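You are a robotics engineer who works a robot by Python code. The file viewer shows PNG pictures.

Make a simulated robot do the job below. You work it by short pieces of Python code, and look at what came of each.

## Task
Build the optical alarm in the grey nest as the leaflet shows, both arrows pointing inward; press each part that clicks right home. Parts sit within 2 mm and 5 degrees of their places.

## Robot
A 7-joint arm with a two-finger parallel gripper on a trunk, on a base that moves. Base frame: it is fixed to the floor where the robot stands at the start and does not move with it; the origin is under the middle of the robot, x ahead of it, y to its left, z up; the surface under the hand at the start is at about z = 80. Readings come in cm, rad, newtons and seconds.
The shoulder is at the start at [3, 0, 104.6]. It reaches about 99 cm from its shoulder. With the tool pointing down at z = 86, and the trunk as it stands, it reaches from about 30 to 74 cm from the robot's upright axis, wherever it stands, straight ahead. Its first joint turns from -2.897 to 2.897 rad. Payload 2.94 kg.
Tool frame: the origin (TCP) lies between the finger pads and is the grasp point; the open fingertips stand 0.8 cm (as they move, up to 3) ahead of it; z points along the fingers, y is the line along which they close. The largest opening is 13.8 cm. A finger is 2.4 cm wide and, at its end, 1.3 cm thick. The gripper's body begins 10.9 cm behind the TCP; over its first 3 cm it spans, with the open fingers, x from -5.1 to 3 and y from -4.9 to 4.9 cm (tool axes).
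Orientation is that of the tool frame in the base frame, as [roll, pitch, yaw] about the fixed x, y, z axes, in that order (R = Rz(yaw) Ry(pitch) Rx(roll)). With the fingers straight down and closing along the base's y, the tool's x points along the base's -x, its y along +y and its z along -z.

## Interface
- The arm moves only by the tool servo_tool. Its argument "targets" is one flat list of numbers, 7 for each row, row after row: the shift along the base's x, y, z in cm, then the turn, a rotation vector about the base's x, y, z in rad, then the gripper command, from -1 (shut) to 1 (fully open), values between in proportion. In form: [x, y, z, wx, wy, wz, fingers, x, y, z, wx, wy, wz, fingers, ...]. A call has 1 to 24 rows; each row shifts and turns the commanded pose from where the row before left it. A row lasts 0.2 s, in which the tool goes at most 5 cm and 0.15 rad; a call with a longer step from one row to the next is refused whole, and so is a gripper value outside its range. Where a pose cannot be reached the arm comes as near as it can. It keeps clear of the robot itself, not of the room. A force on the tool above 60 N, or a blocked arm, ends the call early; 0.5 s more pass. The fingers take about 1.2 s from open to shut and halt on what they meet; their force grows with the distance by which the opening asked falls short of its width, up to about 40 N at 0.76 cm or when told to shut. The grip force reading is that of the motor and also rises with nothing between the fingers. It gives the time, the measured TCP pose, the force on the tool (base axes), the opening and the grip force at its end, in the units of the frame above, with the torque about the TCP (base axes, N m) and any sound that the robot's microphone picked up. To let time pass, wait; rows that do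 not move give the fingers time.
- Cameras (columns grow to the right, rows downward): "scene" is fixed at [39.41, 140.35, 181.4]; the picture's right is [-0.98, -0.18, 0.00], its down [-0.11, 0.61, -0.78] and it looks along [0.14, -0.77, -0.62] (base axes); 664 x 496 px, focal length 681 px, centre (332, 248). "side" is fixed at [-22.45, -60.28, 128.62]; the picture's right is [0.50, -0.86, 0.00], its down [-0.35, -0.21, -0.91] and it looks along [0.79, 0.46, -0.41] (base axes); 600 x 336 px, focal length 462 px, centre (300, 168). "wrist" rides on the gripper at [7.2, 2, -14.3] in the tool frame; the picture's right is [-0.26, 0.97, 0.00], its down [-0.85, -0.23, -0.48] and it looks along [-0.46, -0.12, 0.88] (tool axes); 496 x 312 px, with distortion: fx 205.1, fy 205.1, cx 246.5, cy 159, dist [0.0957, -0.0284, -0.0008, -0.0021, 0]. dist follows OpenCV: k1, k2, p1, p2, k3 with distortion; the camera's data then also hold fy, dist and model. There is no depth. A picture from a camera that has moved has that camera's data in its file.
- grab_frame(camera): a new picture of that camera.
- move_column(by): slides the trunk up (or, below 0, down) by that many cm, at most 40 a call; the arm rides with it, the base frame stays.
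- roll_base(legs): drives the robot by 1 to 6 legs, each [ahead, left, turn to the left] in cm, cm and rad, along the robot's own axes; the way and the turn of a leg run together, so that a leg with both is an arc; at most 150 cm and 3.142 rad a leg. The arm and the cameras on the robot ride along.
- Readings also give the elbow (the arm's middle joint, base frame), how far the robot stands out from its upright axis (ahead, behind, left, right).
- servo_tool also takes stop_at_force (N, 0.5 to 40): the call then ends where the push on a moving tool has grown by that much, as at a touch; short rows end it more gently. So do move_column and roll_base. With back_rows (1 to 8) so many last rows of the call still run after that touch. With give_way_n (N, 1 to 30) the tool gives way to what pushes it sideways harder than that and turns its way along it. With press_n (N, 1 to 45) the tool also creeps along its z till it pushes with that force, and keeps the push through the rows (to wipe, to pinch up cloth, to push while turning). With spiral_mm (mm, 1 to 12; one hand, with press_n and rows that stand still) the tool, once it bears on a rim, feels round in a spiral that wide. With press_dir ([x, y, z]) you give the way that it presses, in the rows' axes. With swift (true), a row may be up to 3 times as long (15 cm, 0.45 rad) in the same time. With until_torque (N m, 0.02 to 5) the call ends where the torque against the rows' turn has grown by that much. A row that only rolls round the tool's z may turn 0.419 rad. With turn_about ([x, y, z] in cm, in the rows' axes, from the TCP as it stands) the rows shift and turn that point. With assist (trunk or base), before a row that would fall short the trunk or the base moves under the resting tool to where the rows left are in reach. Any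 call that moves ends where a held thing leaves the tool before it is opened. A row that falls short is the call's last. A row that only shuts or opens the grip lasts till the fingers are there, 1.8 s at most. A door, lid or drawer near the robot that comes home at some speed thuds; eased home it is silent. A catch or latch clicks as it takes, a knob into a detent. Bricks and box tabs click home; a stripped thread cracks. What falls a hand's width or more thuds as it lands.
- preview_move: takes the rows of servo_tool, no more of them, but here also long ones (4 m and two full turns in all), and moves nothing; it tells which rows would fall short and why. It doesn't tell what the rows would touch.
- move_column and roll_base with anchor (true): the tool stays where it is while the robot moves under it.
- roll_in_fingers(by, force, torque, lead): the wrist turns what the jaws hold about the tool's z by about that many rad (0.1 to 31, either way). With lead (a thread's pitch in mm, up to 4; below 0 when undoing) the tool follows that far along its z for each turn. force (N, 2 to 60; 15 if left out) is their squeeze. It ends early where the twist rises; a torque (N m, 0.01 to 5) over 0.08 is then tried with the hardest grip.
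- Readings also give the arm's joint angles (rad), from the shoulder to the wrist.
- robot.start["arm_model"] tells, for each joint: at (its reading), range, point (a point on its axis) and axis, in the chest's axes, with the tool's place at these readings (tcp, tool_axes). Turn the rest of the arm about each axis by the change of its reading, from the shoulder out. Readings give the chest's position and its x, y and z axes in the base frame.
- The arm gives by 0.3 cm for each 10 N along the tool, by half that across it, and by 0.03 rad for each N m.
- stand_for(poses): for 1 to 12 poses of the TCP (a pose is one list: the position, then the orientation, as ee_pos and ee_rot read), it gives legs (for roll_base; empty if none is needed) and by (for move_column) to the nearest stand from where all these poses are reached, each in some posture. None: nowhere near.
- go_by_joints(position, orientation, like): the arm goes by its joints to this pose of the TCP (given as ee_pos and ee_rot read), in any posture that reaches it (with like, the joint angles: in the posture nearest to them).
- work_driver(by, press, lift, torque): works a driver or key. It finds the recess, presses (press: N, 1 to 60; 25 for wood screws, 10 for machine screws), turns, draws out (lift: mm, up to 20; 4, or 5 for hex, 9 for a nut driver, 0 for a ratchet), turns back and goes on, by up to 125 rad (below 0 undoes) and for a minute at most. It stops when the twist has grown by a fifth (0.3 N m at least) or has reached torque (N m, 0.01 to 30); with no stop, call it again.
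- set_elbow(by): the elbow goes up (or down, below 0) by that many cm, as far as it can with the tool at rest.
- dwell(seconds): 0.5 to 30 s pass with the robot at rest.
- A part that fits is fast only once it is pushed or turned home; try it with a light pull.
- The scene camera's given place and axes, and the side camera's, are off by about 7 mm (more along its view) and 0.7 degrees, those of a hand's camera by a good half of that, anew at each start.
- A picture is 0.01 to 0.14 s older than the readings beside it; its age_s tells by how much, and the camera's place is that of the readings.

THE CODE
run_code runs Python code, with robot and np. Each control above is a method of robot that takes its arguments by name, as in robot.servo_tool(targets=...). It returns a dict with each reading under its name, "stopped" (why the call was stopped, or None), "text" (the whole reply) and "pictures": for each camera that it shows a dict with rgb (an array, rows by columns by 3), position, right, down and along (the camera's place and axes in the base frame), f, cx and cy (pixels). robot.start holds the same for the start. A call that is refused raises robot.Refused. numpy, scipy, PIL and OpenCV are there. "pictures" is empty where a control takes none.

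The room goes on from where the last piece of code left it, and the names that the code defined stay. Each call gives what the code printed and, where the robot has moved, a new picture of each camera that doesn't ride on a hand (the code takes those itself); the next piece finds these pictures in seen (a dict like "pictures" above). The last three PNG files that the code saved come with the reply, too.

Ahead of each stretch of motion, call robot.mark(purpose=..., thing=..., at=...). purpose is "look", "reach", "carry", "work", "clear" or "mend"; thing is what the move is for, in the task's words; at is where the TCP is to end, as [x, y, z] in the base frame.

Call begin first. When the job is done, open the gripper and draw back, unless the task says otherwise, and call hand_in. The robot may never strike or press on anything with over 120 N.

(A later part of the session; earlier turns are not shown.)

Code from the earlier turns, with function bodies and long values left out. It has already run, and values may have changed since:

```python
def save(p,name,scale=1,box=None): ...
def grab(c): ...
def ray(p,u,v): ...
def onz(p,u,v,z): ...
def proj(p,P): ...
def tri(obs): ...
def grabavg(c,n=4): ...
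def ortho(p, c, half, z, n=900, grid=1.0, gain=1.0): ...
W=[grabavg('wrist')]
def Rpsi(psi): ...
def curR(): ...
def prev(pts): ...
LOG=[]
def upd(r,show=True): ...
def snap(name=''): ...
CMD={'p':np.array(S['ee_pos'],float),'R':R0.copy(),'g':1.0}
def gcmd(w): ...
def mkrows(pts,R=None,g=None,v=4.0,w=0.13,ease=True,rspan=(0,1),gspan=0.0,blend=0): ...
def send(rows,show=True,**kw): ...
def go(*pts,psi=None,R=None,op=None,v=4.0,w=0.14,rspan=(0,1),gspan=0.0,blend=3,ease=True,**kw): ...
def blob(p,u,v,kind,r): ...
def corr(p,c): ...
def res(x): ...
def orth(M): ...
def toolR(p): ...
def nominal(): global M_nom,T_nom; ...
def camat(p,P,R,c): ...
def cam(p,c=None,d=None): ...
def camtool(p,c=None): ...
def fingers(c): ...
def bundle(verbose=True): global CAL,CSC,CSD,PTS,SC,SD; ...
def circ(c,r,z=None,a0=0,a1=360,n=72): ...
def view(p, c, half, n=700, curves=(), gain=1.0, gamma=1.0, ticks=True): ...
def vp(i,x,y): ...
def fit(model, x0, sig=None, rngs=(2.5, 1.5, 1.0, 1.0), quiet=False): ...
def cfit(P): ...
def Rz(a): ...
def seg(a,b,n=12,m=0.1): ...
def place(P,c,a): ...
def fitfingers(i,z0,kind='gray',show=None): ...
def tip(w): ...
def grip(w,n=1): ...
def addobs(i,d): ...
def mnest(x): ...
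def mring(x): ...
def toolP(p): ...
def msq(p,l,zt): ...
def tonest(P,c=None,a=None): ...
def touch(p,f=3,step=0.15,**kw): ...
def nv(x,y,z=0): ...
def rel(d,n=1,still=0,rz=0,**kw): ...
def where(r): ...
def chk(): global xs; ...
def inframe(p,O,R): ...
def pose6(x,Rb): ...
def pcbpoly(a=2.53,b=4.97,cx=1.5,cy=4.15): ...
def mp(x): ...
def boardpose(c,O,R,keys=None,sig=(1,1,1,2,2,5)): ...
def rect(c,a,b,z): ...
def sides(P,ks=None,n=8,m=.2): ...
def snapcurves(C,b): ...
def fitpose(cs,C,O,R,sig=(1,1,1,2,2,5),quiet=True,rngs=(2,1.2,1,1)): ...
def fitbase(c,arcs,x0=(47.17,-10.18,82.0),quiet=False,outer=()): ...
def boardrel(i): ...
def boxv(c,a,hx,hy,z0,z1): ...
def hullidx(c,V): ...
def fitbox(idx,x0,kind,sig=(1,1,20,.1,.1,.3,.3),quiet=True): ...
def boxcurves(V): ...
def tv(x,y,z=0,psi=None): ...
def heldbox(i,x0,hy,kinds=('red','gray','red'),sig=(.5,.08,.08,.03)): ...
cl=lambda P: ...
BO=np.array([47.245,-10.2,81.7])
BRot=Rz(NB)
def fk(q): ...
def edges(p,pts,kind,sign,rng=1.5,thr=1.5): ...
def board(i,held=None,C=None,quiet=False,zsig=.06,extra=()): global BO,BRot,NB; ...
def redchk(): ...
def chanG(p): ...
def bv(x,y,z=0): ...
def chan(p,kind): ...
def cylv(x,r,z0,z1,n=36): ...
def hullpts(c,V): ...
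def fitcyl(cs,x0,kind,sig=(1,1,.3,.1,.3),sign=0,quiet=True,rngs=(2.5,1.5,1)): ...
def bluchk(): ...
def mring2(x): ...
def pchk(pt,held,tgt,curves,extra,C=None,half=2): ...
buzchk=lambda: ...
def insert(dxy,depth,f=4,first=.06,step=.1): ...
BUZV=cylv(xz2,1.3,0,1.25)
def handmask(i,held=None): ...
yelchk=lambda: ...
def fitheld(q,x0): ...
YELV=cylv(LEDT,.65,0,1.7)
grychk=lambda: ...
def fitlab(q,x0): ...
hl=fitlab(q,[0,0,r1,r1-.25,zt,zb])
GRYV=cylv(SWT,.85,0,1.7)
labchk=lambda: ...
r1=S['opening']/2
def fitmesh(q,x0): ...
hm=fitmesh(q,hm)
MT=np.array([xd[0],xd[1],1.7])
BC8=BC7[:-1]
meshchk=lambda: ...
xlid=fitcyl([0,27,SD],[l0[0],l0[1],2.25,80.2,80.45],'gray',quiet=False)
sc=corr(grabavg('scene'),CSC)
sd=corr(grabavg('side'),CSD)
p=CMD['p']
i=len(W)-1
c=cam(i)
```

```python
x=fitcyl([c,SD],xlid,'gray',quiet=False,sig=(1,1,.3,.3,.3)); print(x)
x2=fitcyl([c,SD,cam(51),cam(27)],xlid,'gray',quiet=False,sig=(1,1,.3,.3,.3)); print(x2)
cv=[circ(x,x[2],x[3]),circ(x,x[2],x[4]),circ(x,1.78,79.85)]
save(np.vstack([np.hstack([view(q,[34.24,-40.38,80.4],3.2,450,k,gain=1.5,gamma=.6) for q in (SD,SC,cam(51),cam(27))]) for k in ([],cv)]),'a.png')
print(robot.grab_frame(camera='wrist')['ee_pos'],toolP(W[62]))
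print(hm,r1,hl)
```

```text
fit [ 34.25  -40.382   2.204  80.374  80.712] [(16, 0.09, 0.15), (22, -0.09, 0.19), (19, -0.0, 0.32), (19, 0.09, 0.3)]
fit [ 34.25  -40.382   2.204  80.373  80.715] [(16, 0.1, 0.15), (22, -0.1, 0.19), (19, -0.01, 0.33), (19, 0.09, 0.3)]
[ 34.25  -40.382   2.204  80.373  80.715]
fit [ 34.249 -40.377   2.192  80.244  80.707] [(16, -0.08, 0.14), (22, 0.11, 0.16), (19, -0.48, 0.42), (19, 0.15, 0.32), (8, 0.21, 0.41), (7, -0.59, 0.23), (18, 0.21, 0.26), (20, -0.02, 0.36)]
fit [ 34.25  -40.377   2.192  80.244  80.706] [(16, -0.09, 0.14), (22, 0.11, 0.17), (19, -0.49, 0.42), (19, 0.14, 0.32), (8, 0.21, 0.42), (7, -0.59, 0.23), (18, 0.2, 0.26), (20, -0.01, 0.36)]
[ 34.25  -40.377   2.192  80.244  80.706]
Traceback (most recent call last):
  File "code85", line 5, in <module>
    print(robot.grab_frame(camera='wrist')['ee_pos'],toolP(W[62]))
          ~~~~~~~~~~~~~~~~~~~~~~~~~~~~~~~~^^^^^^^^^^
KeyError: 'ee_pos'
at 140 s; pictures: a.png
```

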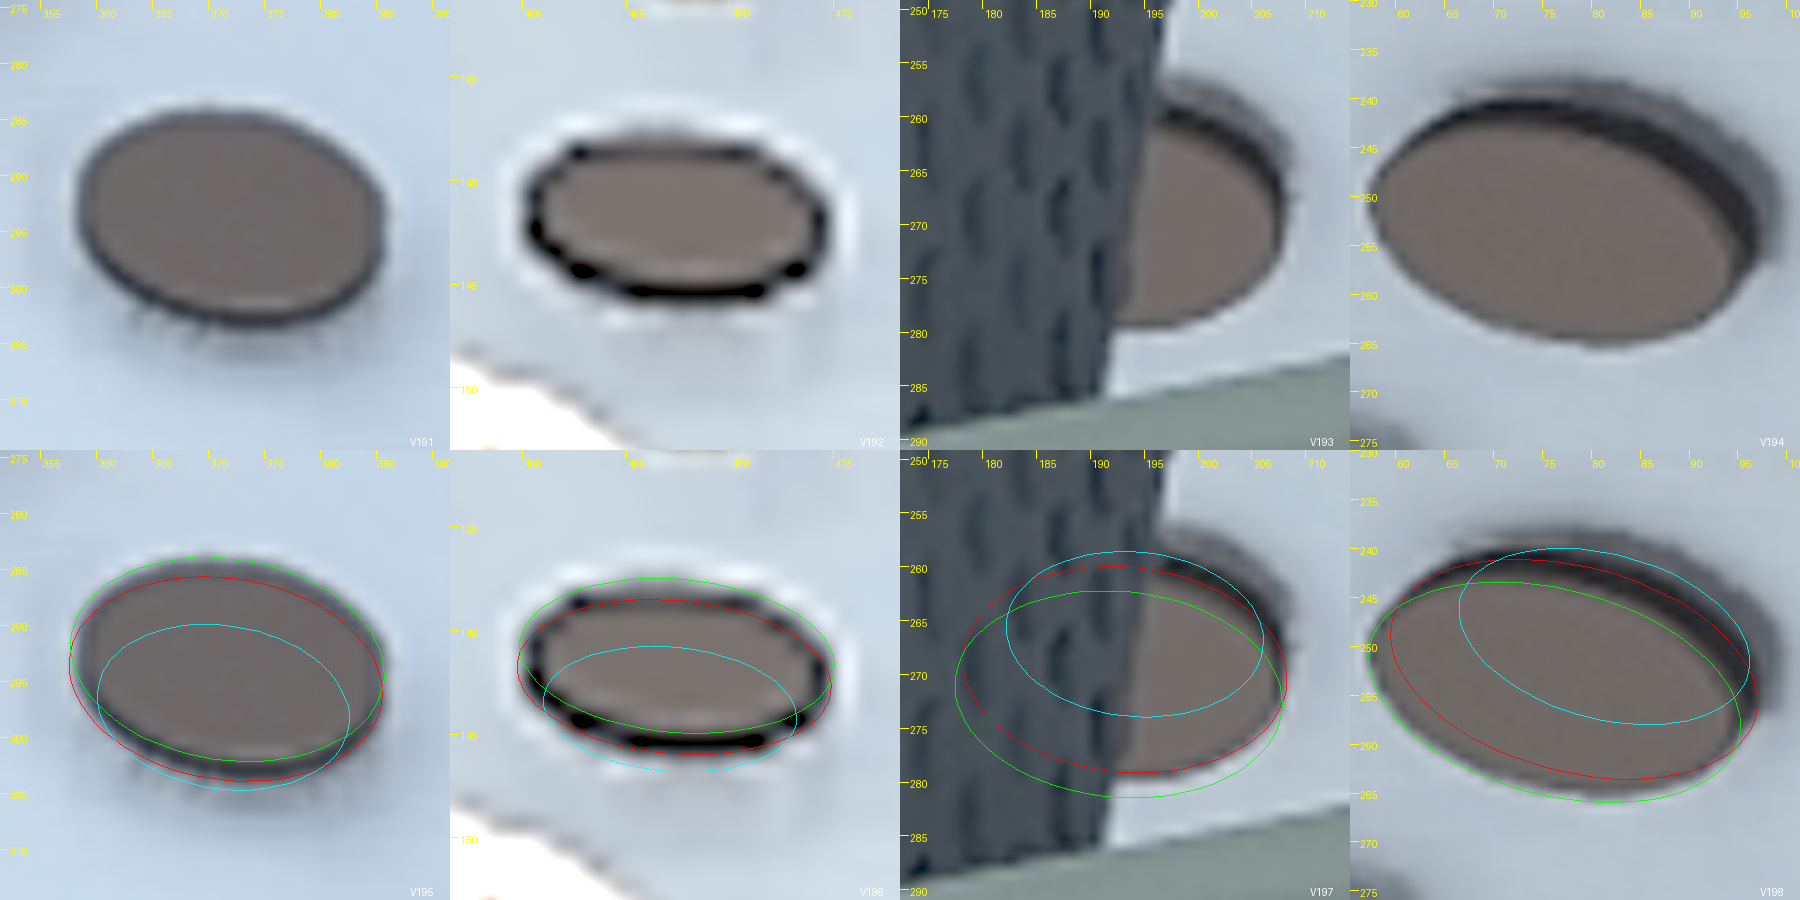

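```python
print(toolP(W[62]),hm,r1,hl)
xlid=x
go([34.25,-40.38,83.33],v=1.2,op=5.1)
grip(3.75)
snap('lid gripped'); i=len(W)-1; W[i]['mask']=handmask(i); q=camtool(W[i]); print(toolP(W[i]))
z=toolP(W[i])[2]
hd=fitcyl([q],[0,0,2.2,z-80.7,z-80.37],'gray',sig=(1,.05,.02,.02,.02),quiet=False)
save(view(q,[0,0,2.8],4,900,[circ(hd,hd[2],hd[3]),circ(hd,hd[2],hd[4])],gain=1.5,gamma=.6),'a.png')
sd=corr(grabavg('side'),CSD); save(view(sd,[34.24,-40.38,81],4.5,700,gain=1.5,gamma=.6),'b.png')
```

```text
[ 34.255 -40.61   85.18 ] [-0.038 -0.018  2.043] 2.23 [-0.062 -0.019  2.128  1.816  2.207  3.806]
t 140.7 pos [34.18, -40.51, 83.52] rpy [  -0.03    0.11 -110.33] F [-0.1, 0.6, 0.1] T [0.03, 0.01, 0.02] open 5.09 grip 0.0 stop None
    {"joints allow a turn about the tool's z of": [2.793, -4.538]}
   err [-0.07 -0.13  0.19]
t 141.7 pos [34.17, -40.5, 83.5] rpy [  -0.03    0.11 -110.33] F [0.1, 0.2, 0.3] T [0.01, 0.04, -0.03] open 4.44 grip 23.6 stop None
    {'mean force': [0.04, -0.04, 0.03], "joints allow a turn about the tool's z of": [2.793, -4.538]}
snap 63 lid gripped cam in tool [  7.561   1.957 -14.286] [-0.459 -0.123  0.88 ] [-0.261  0.965 -0.001]
[ 34.18  -40.474  83.491]
fit [ 0.    -0.011  2.221  2.782  3.127] [(15, 0.08, 0.12), (14, -0.0, 0.18)]
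fit [ 0.001 -0.012  2.222  2.781  3.127] [(15, 0.08, 0.12), (14, 0.02, 0.19)]
at 142 s; pictures: scene, side, a.png, b.png
```

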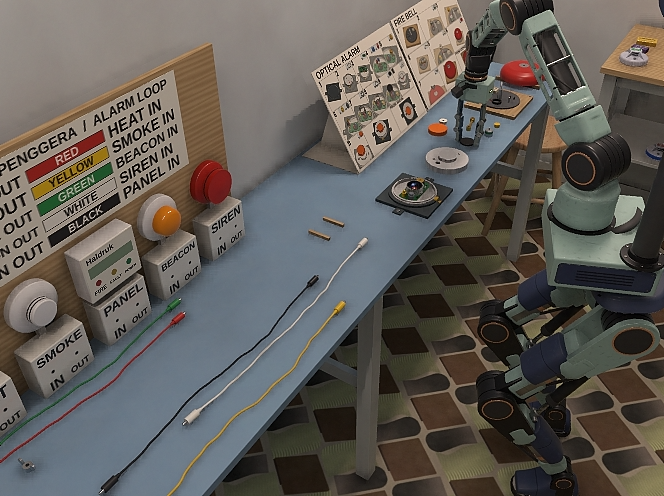

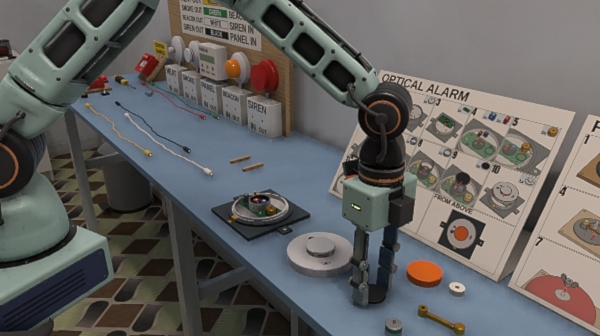

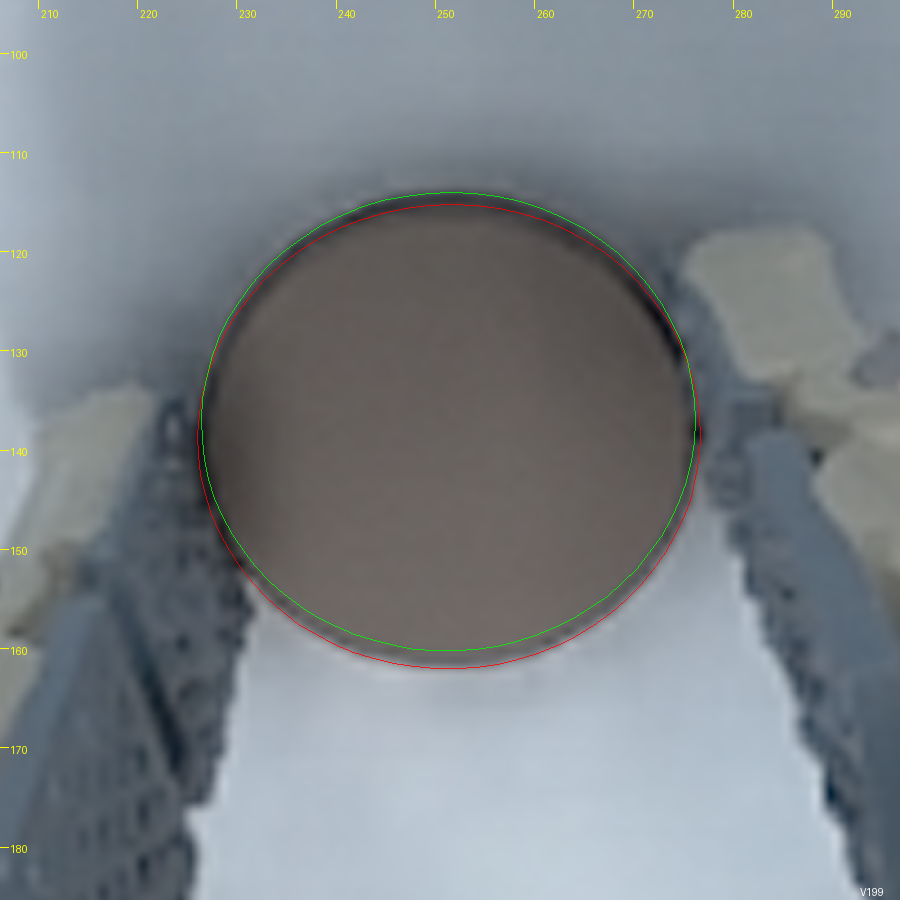

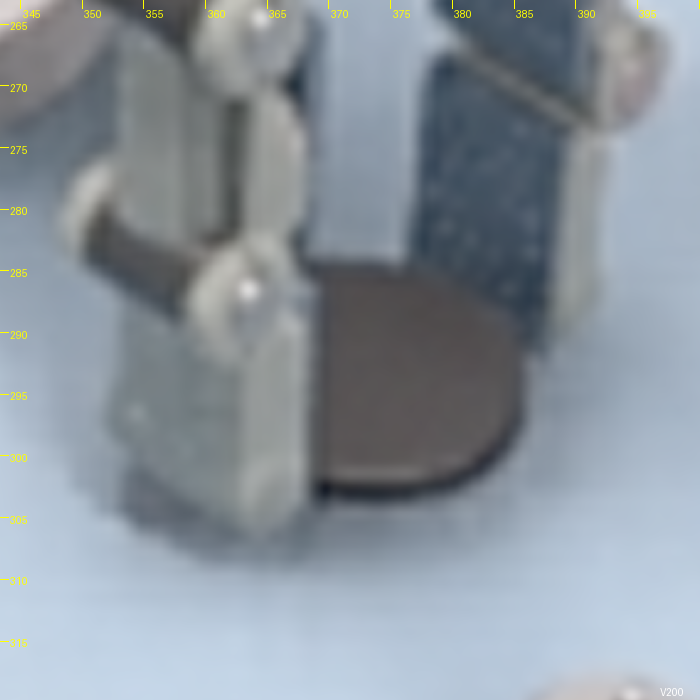

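```python
P=toolP(W[63]); R=toolR(W[63]); w=2.22
def tipr(s,z): return np.array([(-1.15,s*w,z),(1.15,s*w,z),(1.15,s*(w+1.3),z),(-1.15,s*(w+1.3),z),(-1.15,s*w,z)])
cvs=[tipr(1,3.1),tipr(-1,3.1),circ(hd,hd[2],hd[3]),circ(hd,hd[2],hd[4])]
sc=corr(grabavg('scene',8),CSC)
save(np.hstack([view(sd,[34.24,-40.38,81],4.5,800,[a@R.T+P for a in cvs],gain=1.5,gamma=.6),view(sc,[34.24,-40.38,81],4.5,800,[a@R.T+P for a in cvs],gain=1.5,gamma=.6)]),'b.png')
save(view(q,[0,0,2.8],4,1000,cvs,gain=1.5,gamma=.6),'a.png')
print(T_nom, tip(4.44))
for k in (5,17,23,36,41,48,52,58): print(k,W[k]['name'],W[k]['S']['ee_pos'],W[k]['S']['opening'],W[k]['S']['grip_force'])
```

```text
[  7.332   1.955 -14.365] 2.9871836888834435
5 base gripped [75.37, 22.67, 82.06] 11.7 19.2
17 pcb gripped [63.64, 5.72, 83.77] 4.99 23.8
23 red gripped [66.43, -11.51, 83.58] 1.2 26.0
36 buz gripped [58.04, 1.35, 83.57] 2.07 39.8
41 yel gripped [56.21, -19.13, 83.47] 1.19 21.2
48 grey gripped [58.67, -15.33, 83.67] 1.61 24.4
52 lab gripped [53.9, -27.06, 83.73] 4.08 23.7
58 mesh gripped [93.29, 71.66, 83.62] 4.46 31.1
at 142 s; pictures: b.png, a.png
```

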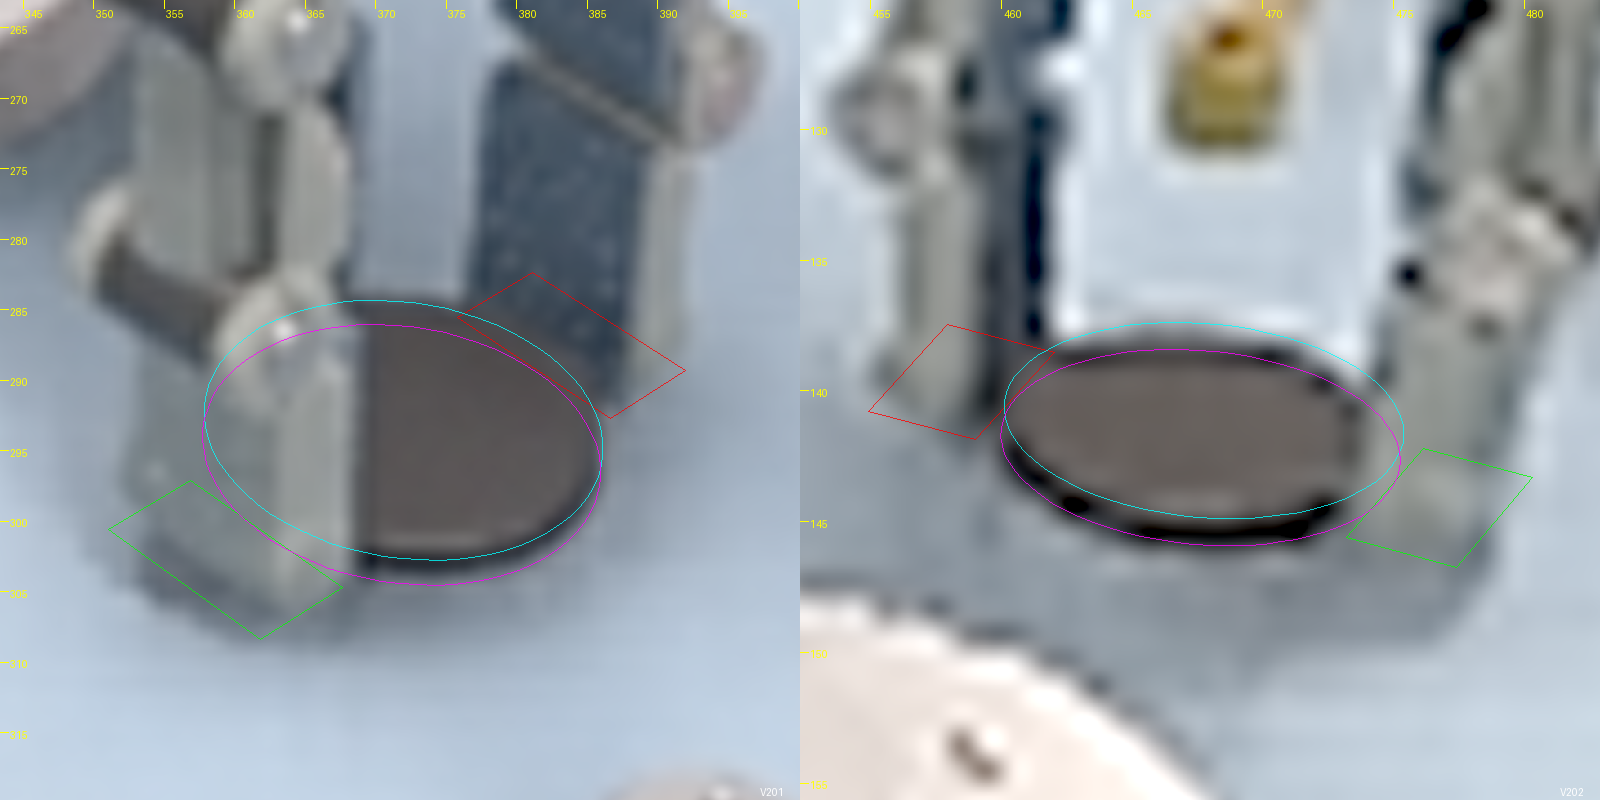

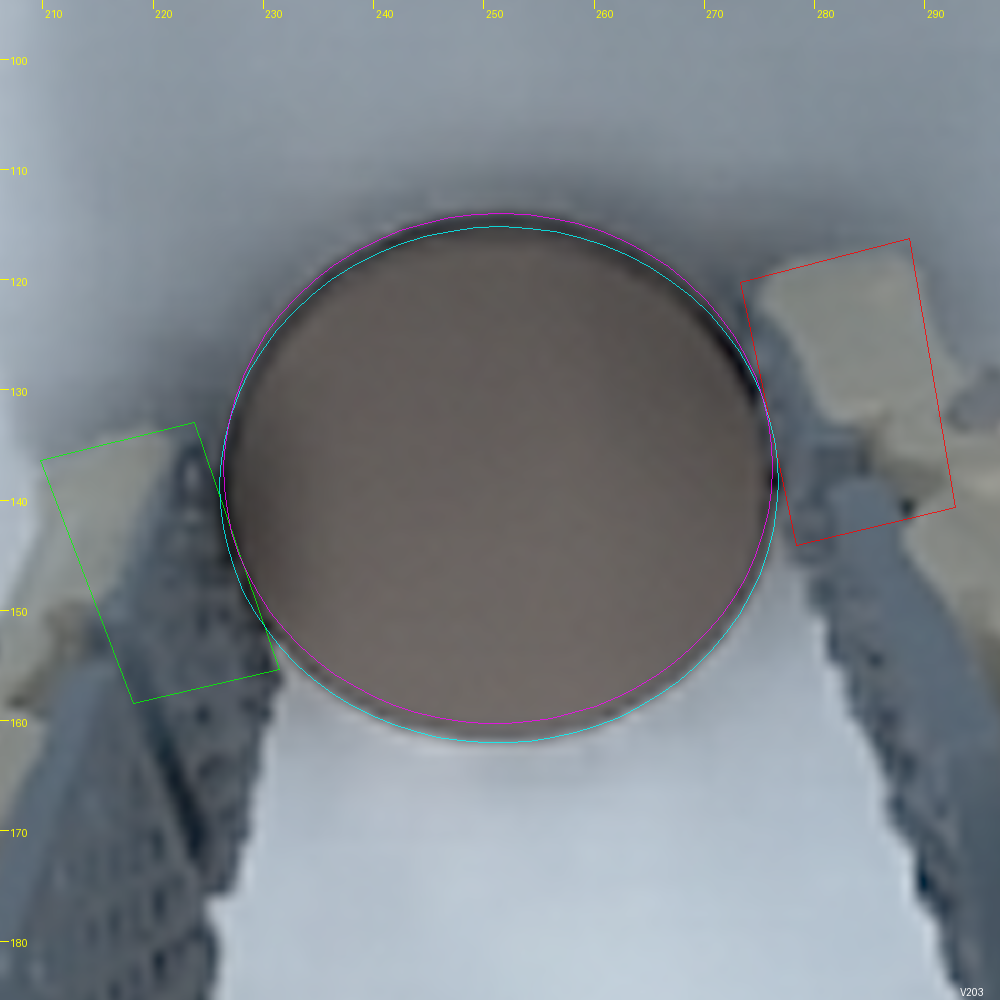

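```python
T=np.r_[47.15,-10.11,87.35]
robot.mark(purpose='carry',thing='black lid',at=[47.15,-10.11,86.45])
p=CMD['p']
r=go([p[0]+.3,p[1]+.7,88.0],[T[0]-.6,T[1]-1.4,88.1],T,v=3.0,blend=2)
snap('lid over ring'); i=len(W)-1; W[i]['mask']=handmask(i); q=camtool(W[i]); print(toolP(W[i]))
hd=fitcyl([q],hd,'gray',sig=(1,.05,.005,.1,.1),quiet=False)
save(view(q,[0,0,2.8],4,700,[circ(hd,hd[2],hd[3]),circ(hd,hd[2],hd[4])],gain=1.5,gamma=.6),'a.png')
MESHV=cylv([0.024,0.024],2.3,0,1.7)
lidchk=lambda:pchk([hd[0],hd[1],hd[3]+.85],cylv(hd,2.25,hd[3],hd[4]),MT,[circ(MT,2.23,1.7),circ(MT,2.23,0)],[BUZV,YELV,GRYV,MESHV],C=BC8,half=3.3)
d=lidchk()
sd=corr(grabavg('side'),CSD); save(view(sd,[47.15,-10.11,83.4],4.5,700,gain=1.5,gamma=.6),'c.png')
```

```text
t 144.9 pos [47.05, -10.14, 87.53] rpy [  -0.09    0.23 -110.27] F [-0.1, 0.2, 1.0] T [-0.02, 0.0, -0.01] open 4.44 grip 23.7 stop None
    {"joints allow a turn about the tool's z of": [2.443, -5.411]}
   err [-0.1  -0.03  0.18]
snap 64 lid over ring cam in tool [  7.376   2.071 -14.174] [-0.46  -0.126  0.879] [-0.262  0.965  0.001]
[ 47.065 -10.14   87.507]
fit [0.167 0.024 2.223 2.507 3.159] [(14, 0.01, 0.26), (11, 0.03, 0.43)]
fit [0.166 0.026 2.223 2.507 3.16 ] [(14, -0.0, 0.28), (11, -0.04, 0.42)]
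board [ 47.03  -10.148  81.692] -21.14
part bottom - target [0.024 0.177 0.759] yaw 0.87
at 145 s; pictures: scene, side, a.png, b.png, c.png
```

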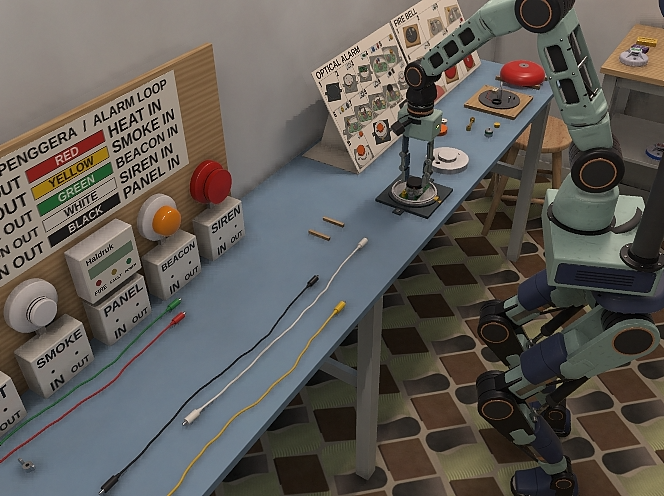

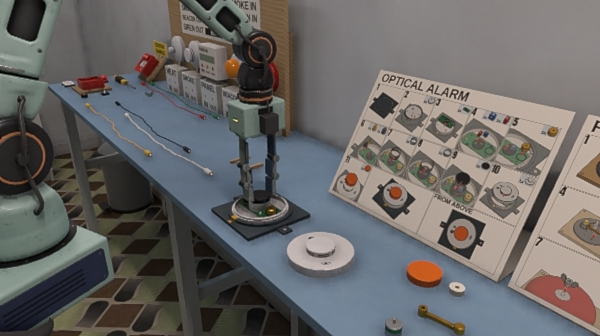

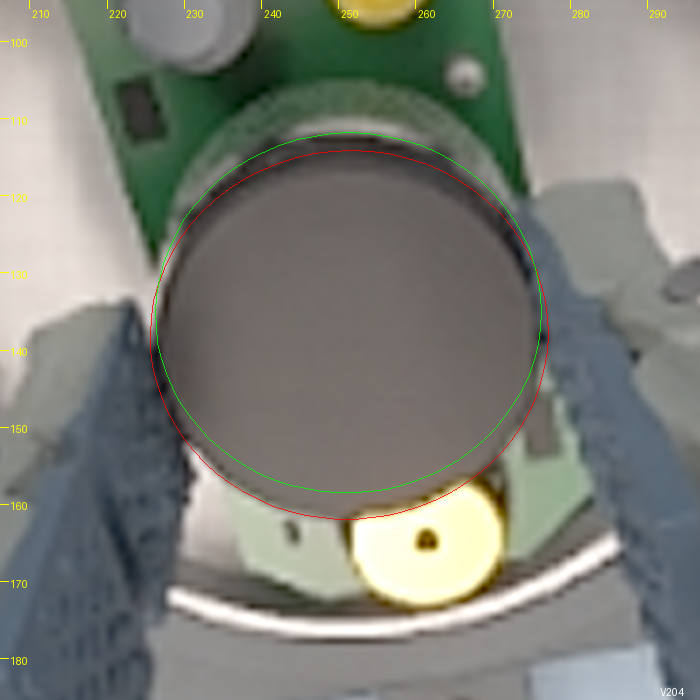

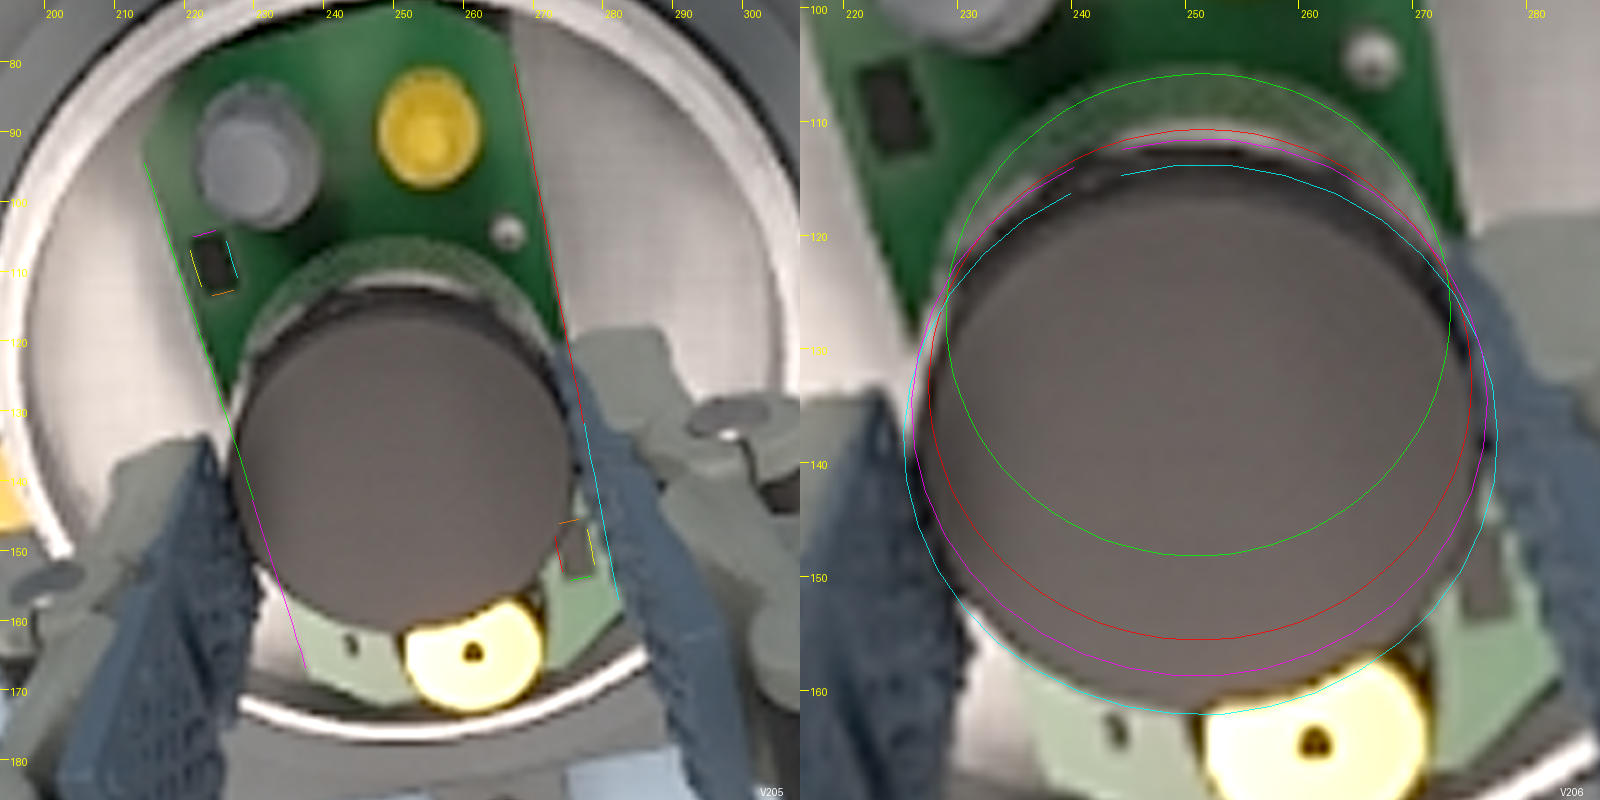

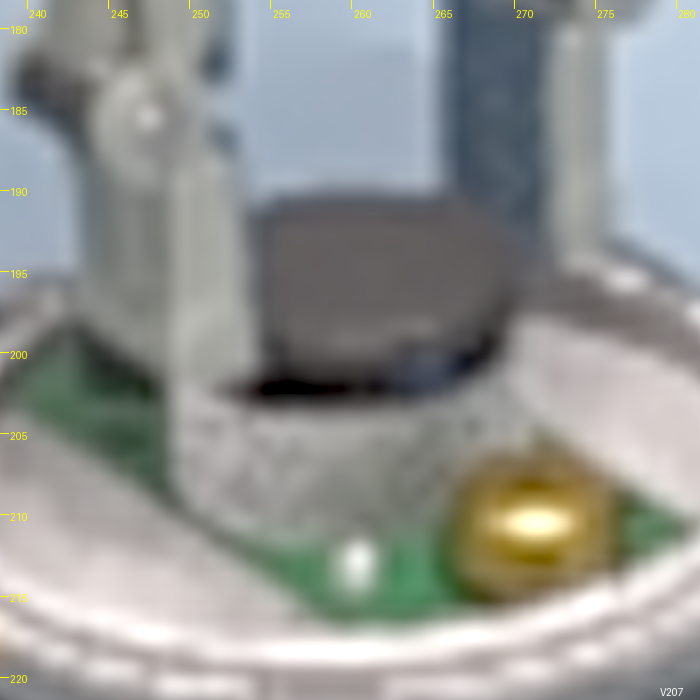

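```python
hd=np.array([0.001,-0.012,2.222,2.781,3.127])
d=lidchk()
P=toolP(W[64]); R=toolR(W[64])
cvs=[circ(hd,hd[2],hd[3])@R.T+P,circ(hd,hd[2],hd[4])@R.T+P,circ(hd,1.78,hd[3]+.85)@R.T+P,circ(MT,2.23,1.7)@BRot.T+BO]
save(view(sd,[47.15,-10.11,83.4],4.5,700,cvs,gain=1.5,gamma=.6),'c.png')
```

```text
board [ 47.027 -10.149  81.69 ] -21.18
part bottom - target [-0.01   0.014  0.486] yaw 0.9
at 145 s; pictures: b.png, c.png
```

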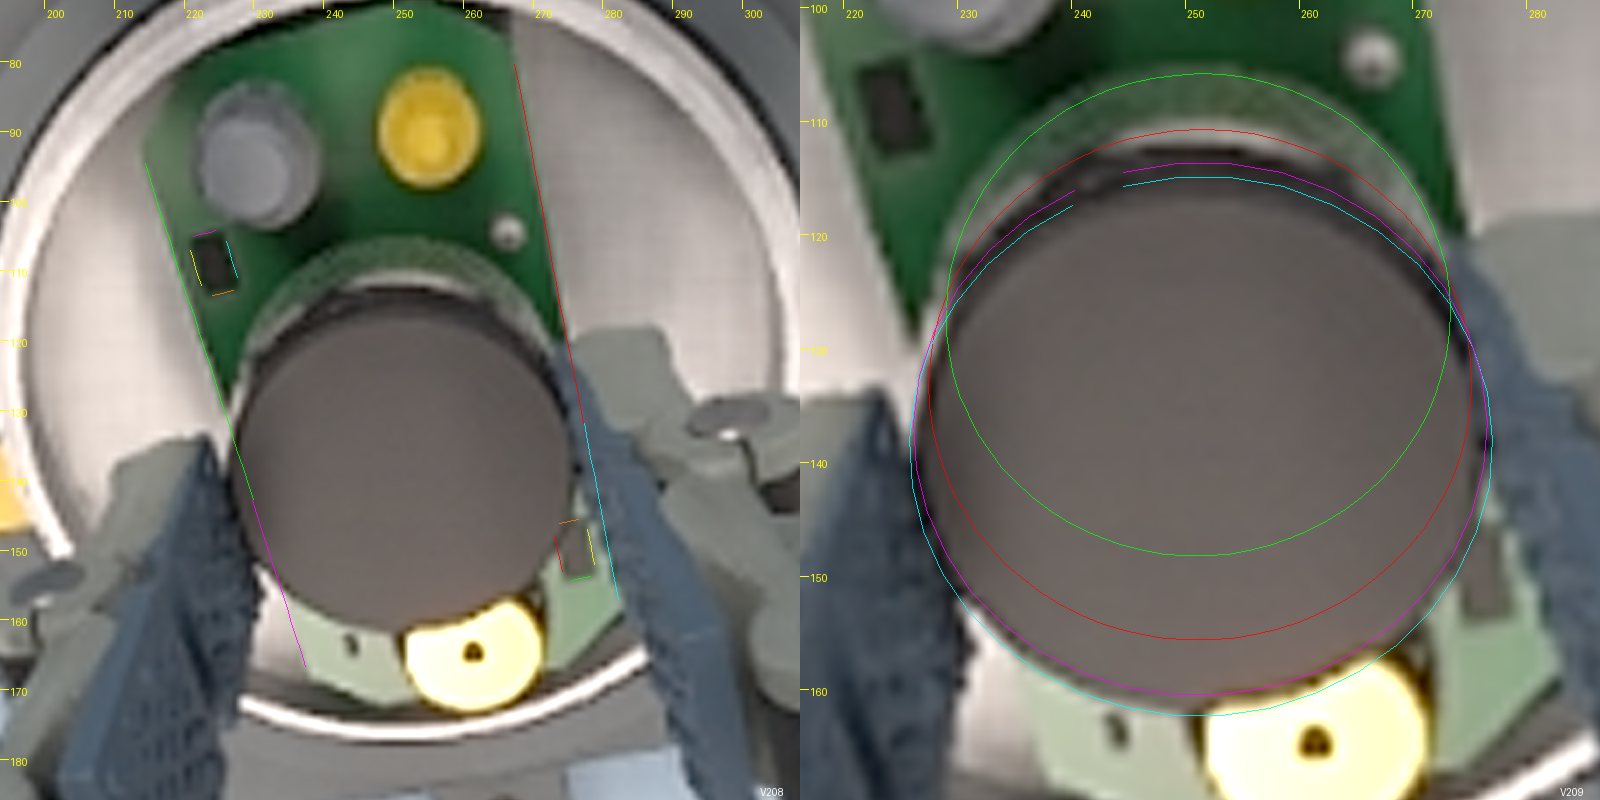

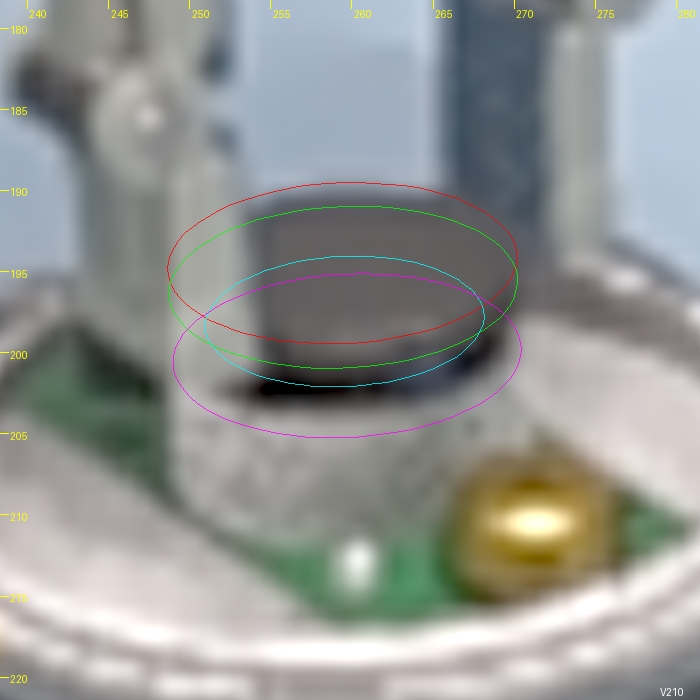

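```python
r=insert((0.01,-0.01),1.3,4)
snap('lid in'); print(toolP(W[-1])); d=lidchk(); where(r)
sd=corr(grabavg('side'),CSD); save(view(sd,[47.15,-10.11,83.4],4.5,700,gain=1.5,gamma=.6),'c.png')
```

```text
t 147.2 pos [47.16, -10.14, 86.81] rpy [   0.03    0.23 -110.27] F [0.8, -0.2, 0.3] T [0.0, 0.01, 0.04] open 4.44 grip 23.8 stop stopped in row 9: the force on the tool changed by as much as was asked; the commanded pose now lies on the row's line, as far along as the tool got
    {"joints allow a turn about the tool's z of": [2.443, -5.411], 'stopped in row 9': "the force on the tool changed by as much as was asked; the commanded pose now lies on the row's line, as far along as the tool got"}
snap 65 lid in cam in tool [  7.219   1.937 -14.33 ] [-0.462 -0.127  0.878] [-0.262  0.965  0.002]
[ 47.153 -10.152  86.806]
board [ 47.133 -10.225  81.555] -21.68
part bottom - target [-0.042  0.067 -0.08 ] yaw 1.41
contact (nest axes) [-3.082 -1.269  0.   ] Fz 0.3
at 147 s; pictures: scene, side, b.png, c.png
```

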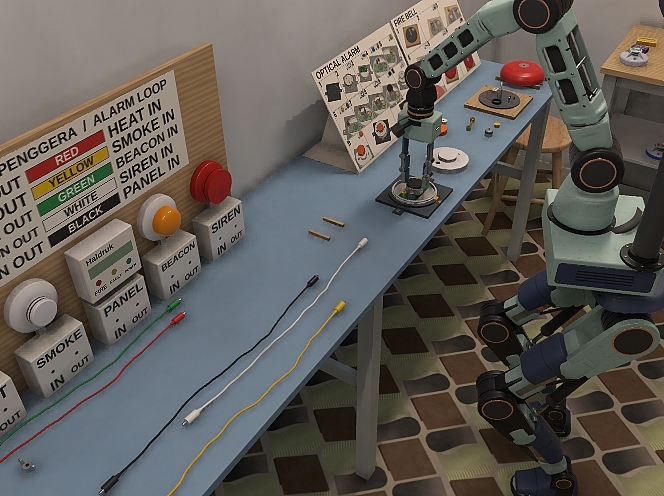

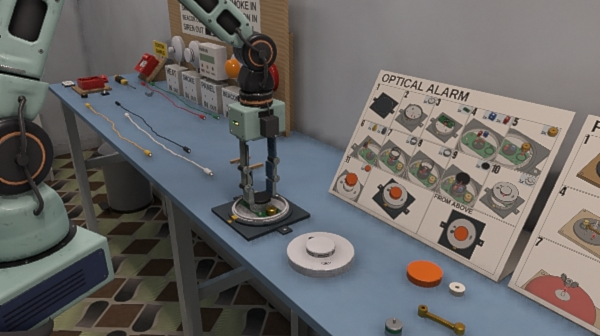

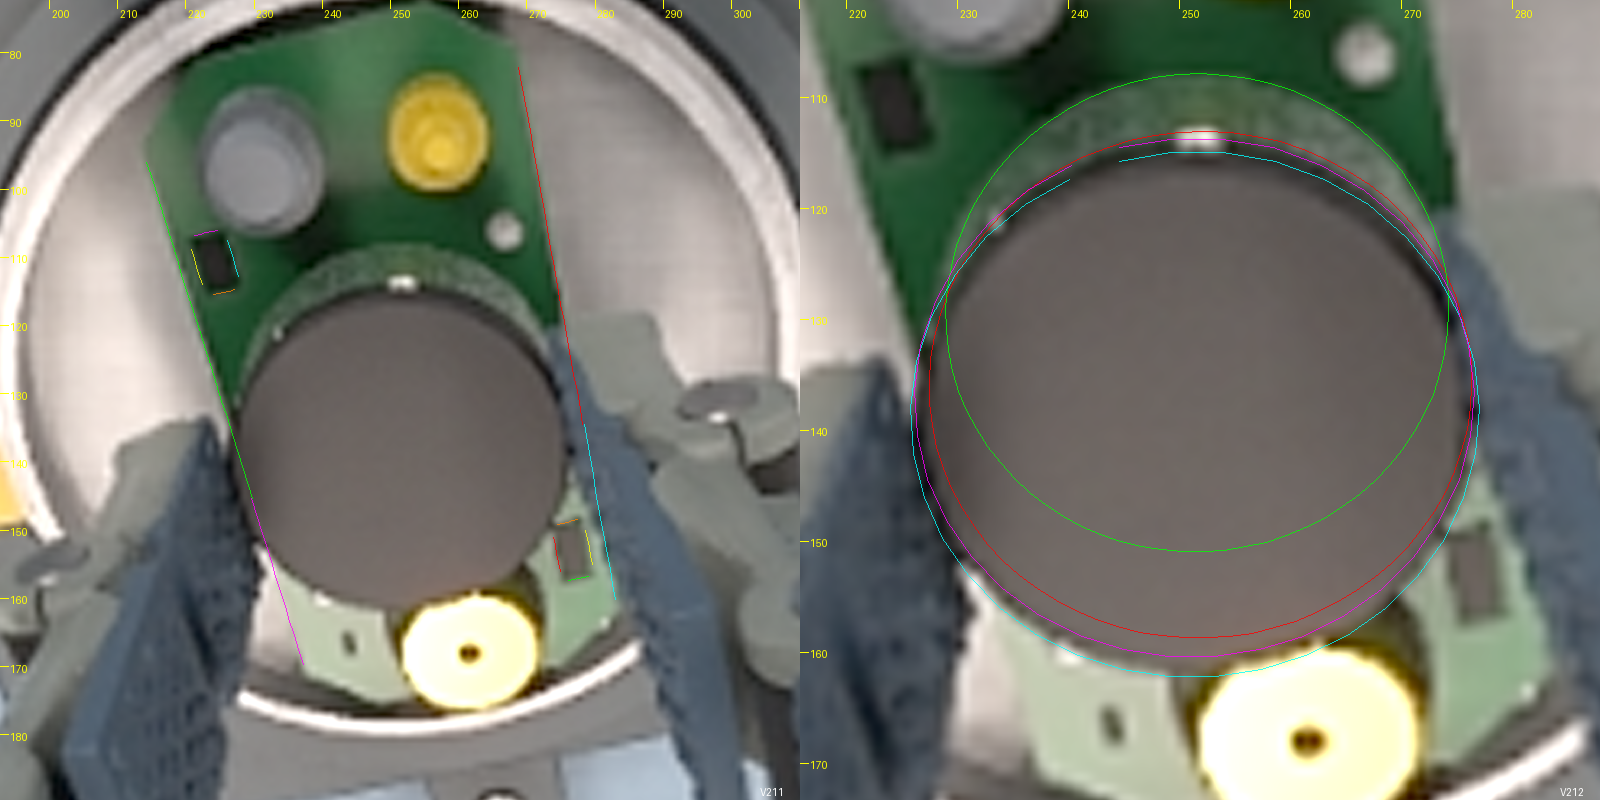

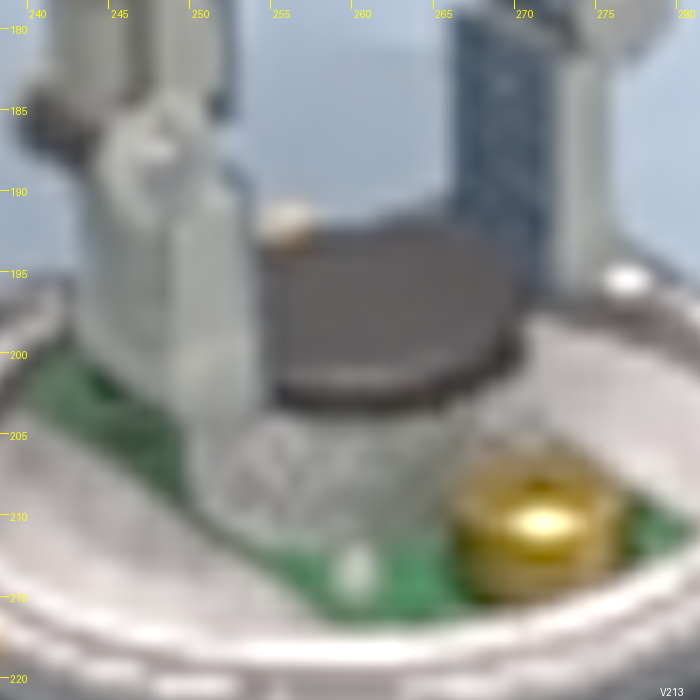

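```python
robot.mark(purpose='work',thing='black lid',at=[47.15,-10.14,86.4])
r=touch(CMD['p']+[0,0,-.8],9,.2)
snap('lid pressed'); print(toolP(W[-1])); d=lidchk(); where(r)
sd=corr(grabavg('side'),CSD); save(view(sd,[47.15,-10.11,83.4],4.5,700,gain=1.5,gamma=.6),'c.png')
for l in LOG:
    if 'heard' in l: print(l['clock'],l['heard'],l['ee_pos'],l['ft_force'])
```

```text
t 148.4 pos [47.15, -10.05, 86.82] rpy [   0.03    0.23 -110.27] F [0.1, 0.6, -0.4] T [0.02, 0.02, 0.02] open 4.44 grip 23.7 stop stopped in row 4: the force on the tool changed by as much as was asked; the commanded pose now lies on the row's line, as far along as the tool got
    {"joints allow a turn about the tool's z of": [2.443, -5.411], 'heard': 'snap', 'stopped in row 4': "the force on the tool changed by as much as was asked; the commanded pose now lies on the row's line, as far along as the tool got"}
STOPPED stopped in row 4: the force on the tool changed by as much as was asked; the commanded pose now lies on the row's line, as far along as the tool got
snap 66 lid pressed cam in tool [  7.118   1.953 -14.3  ] [-0.46  -0.129  0.879] [-0.263  0.965  0.004]
[ 47.141 -10.074  86.812]
board [ 47.103 -10.126  81.676] -21.7
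part bottom - target [-0.018  0.054 -0.195] yaw 1.43
contact (nest axes) [ 6.527 -2.721  0.   ] Fz -0.4
51.1 snap [47.06, -9.73, 85.36] [-0.9, 0.6, 0.4]
62.7 snap [47.47, -11.31, 85.39] [0.5, -0.6, 1.4]
73.7 snap [46.08, -13.72, 85.53] [0.3, 0.1, 1.7]
108.5 snap [47.1, -10.01, 85.49] [0.0, -0.2, 0.2]
148.4 snap [47.15, -10.05, 86.82] [0.1, 0.6, -0.4]
at 148 s; pictures: scene, side, b.png, c.png
```

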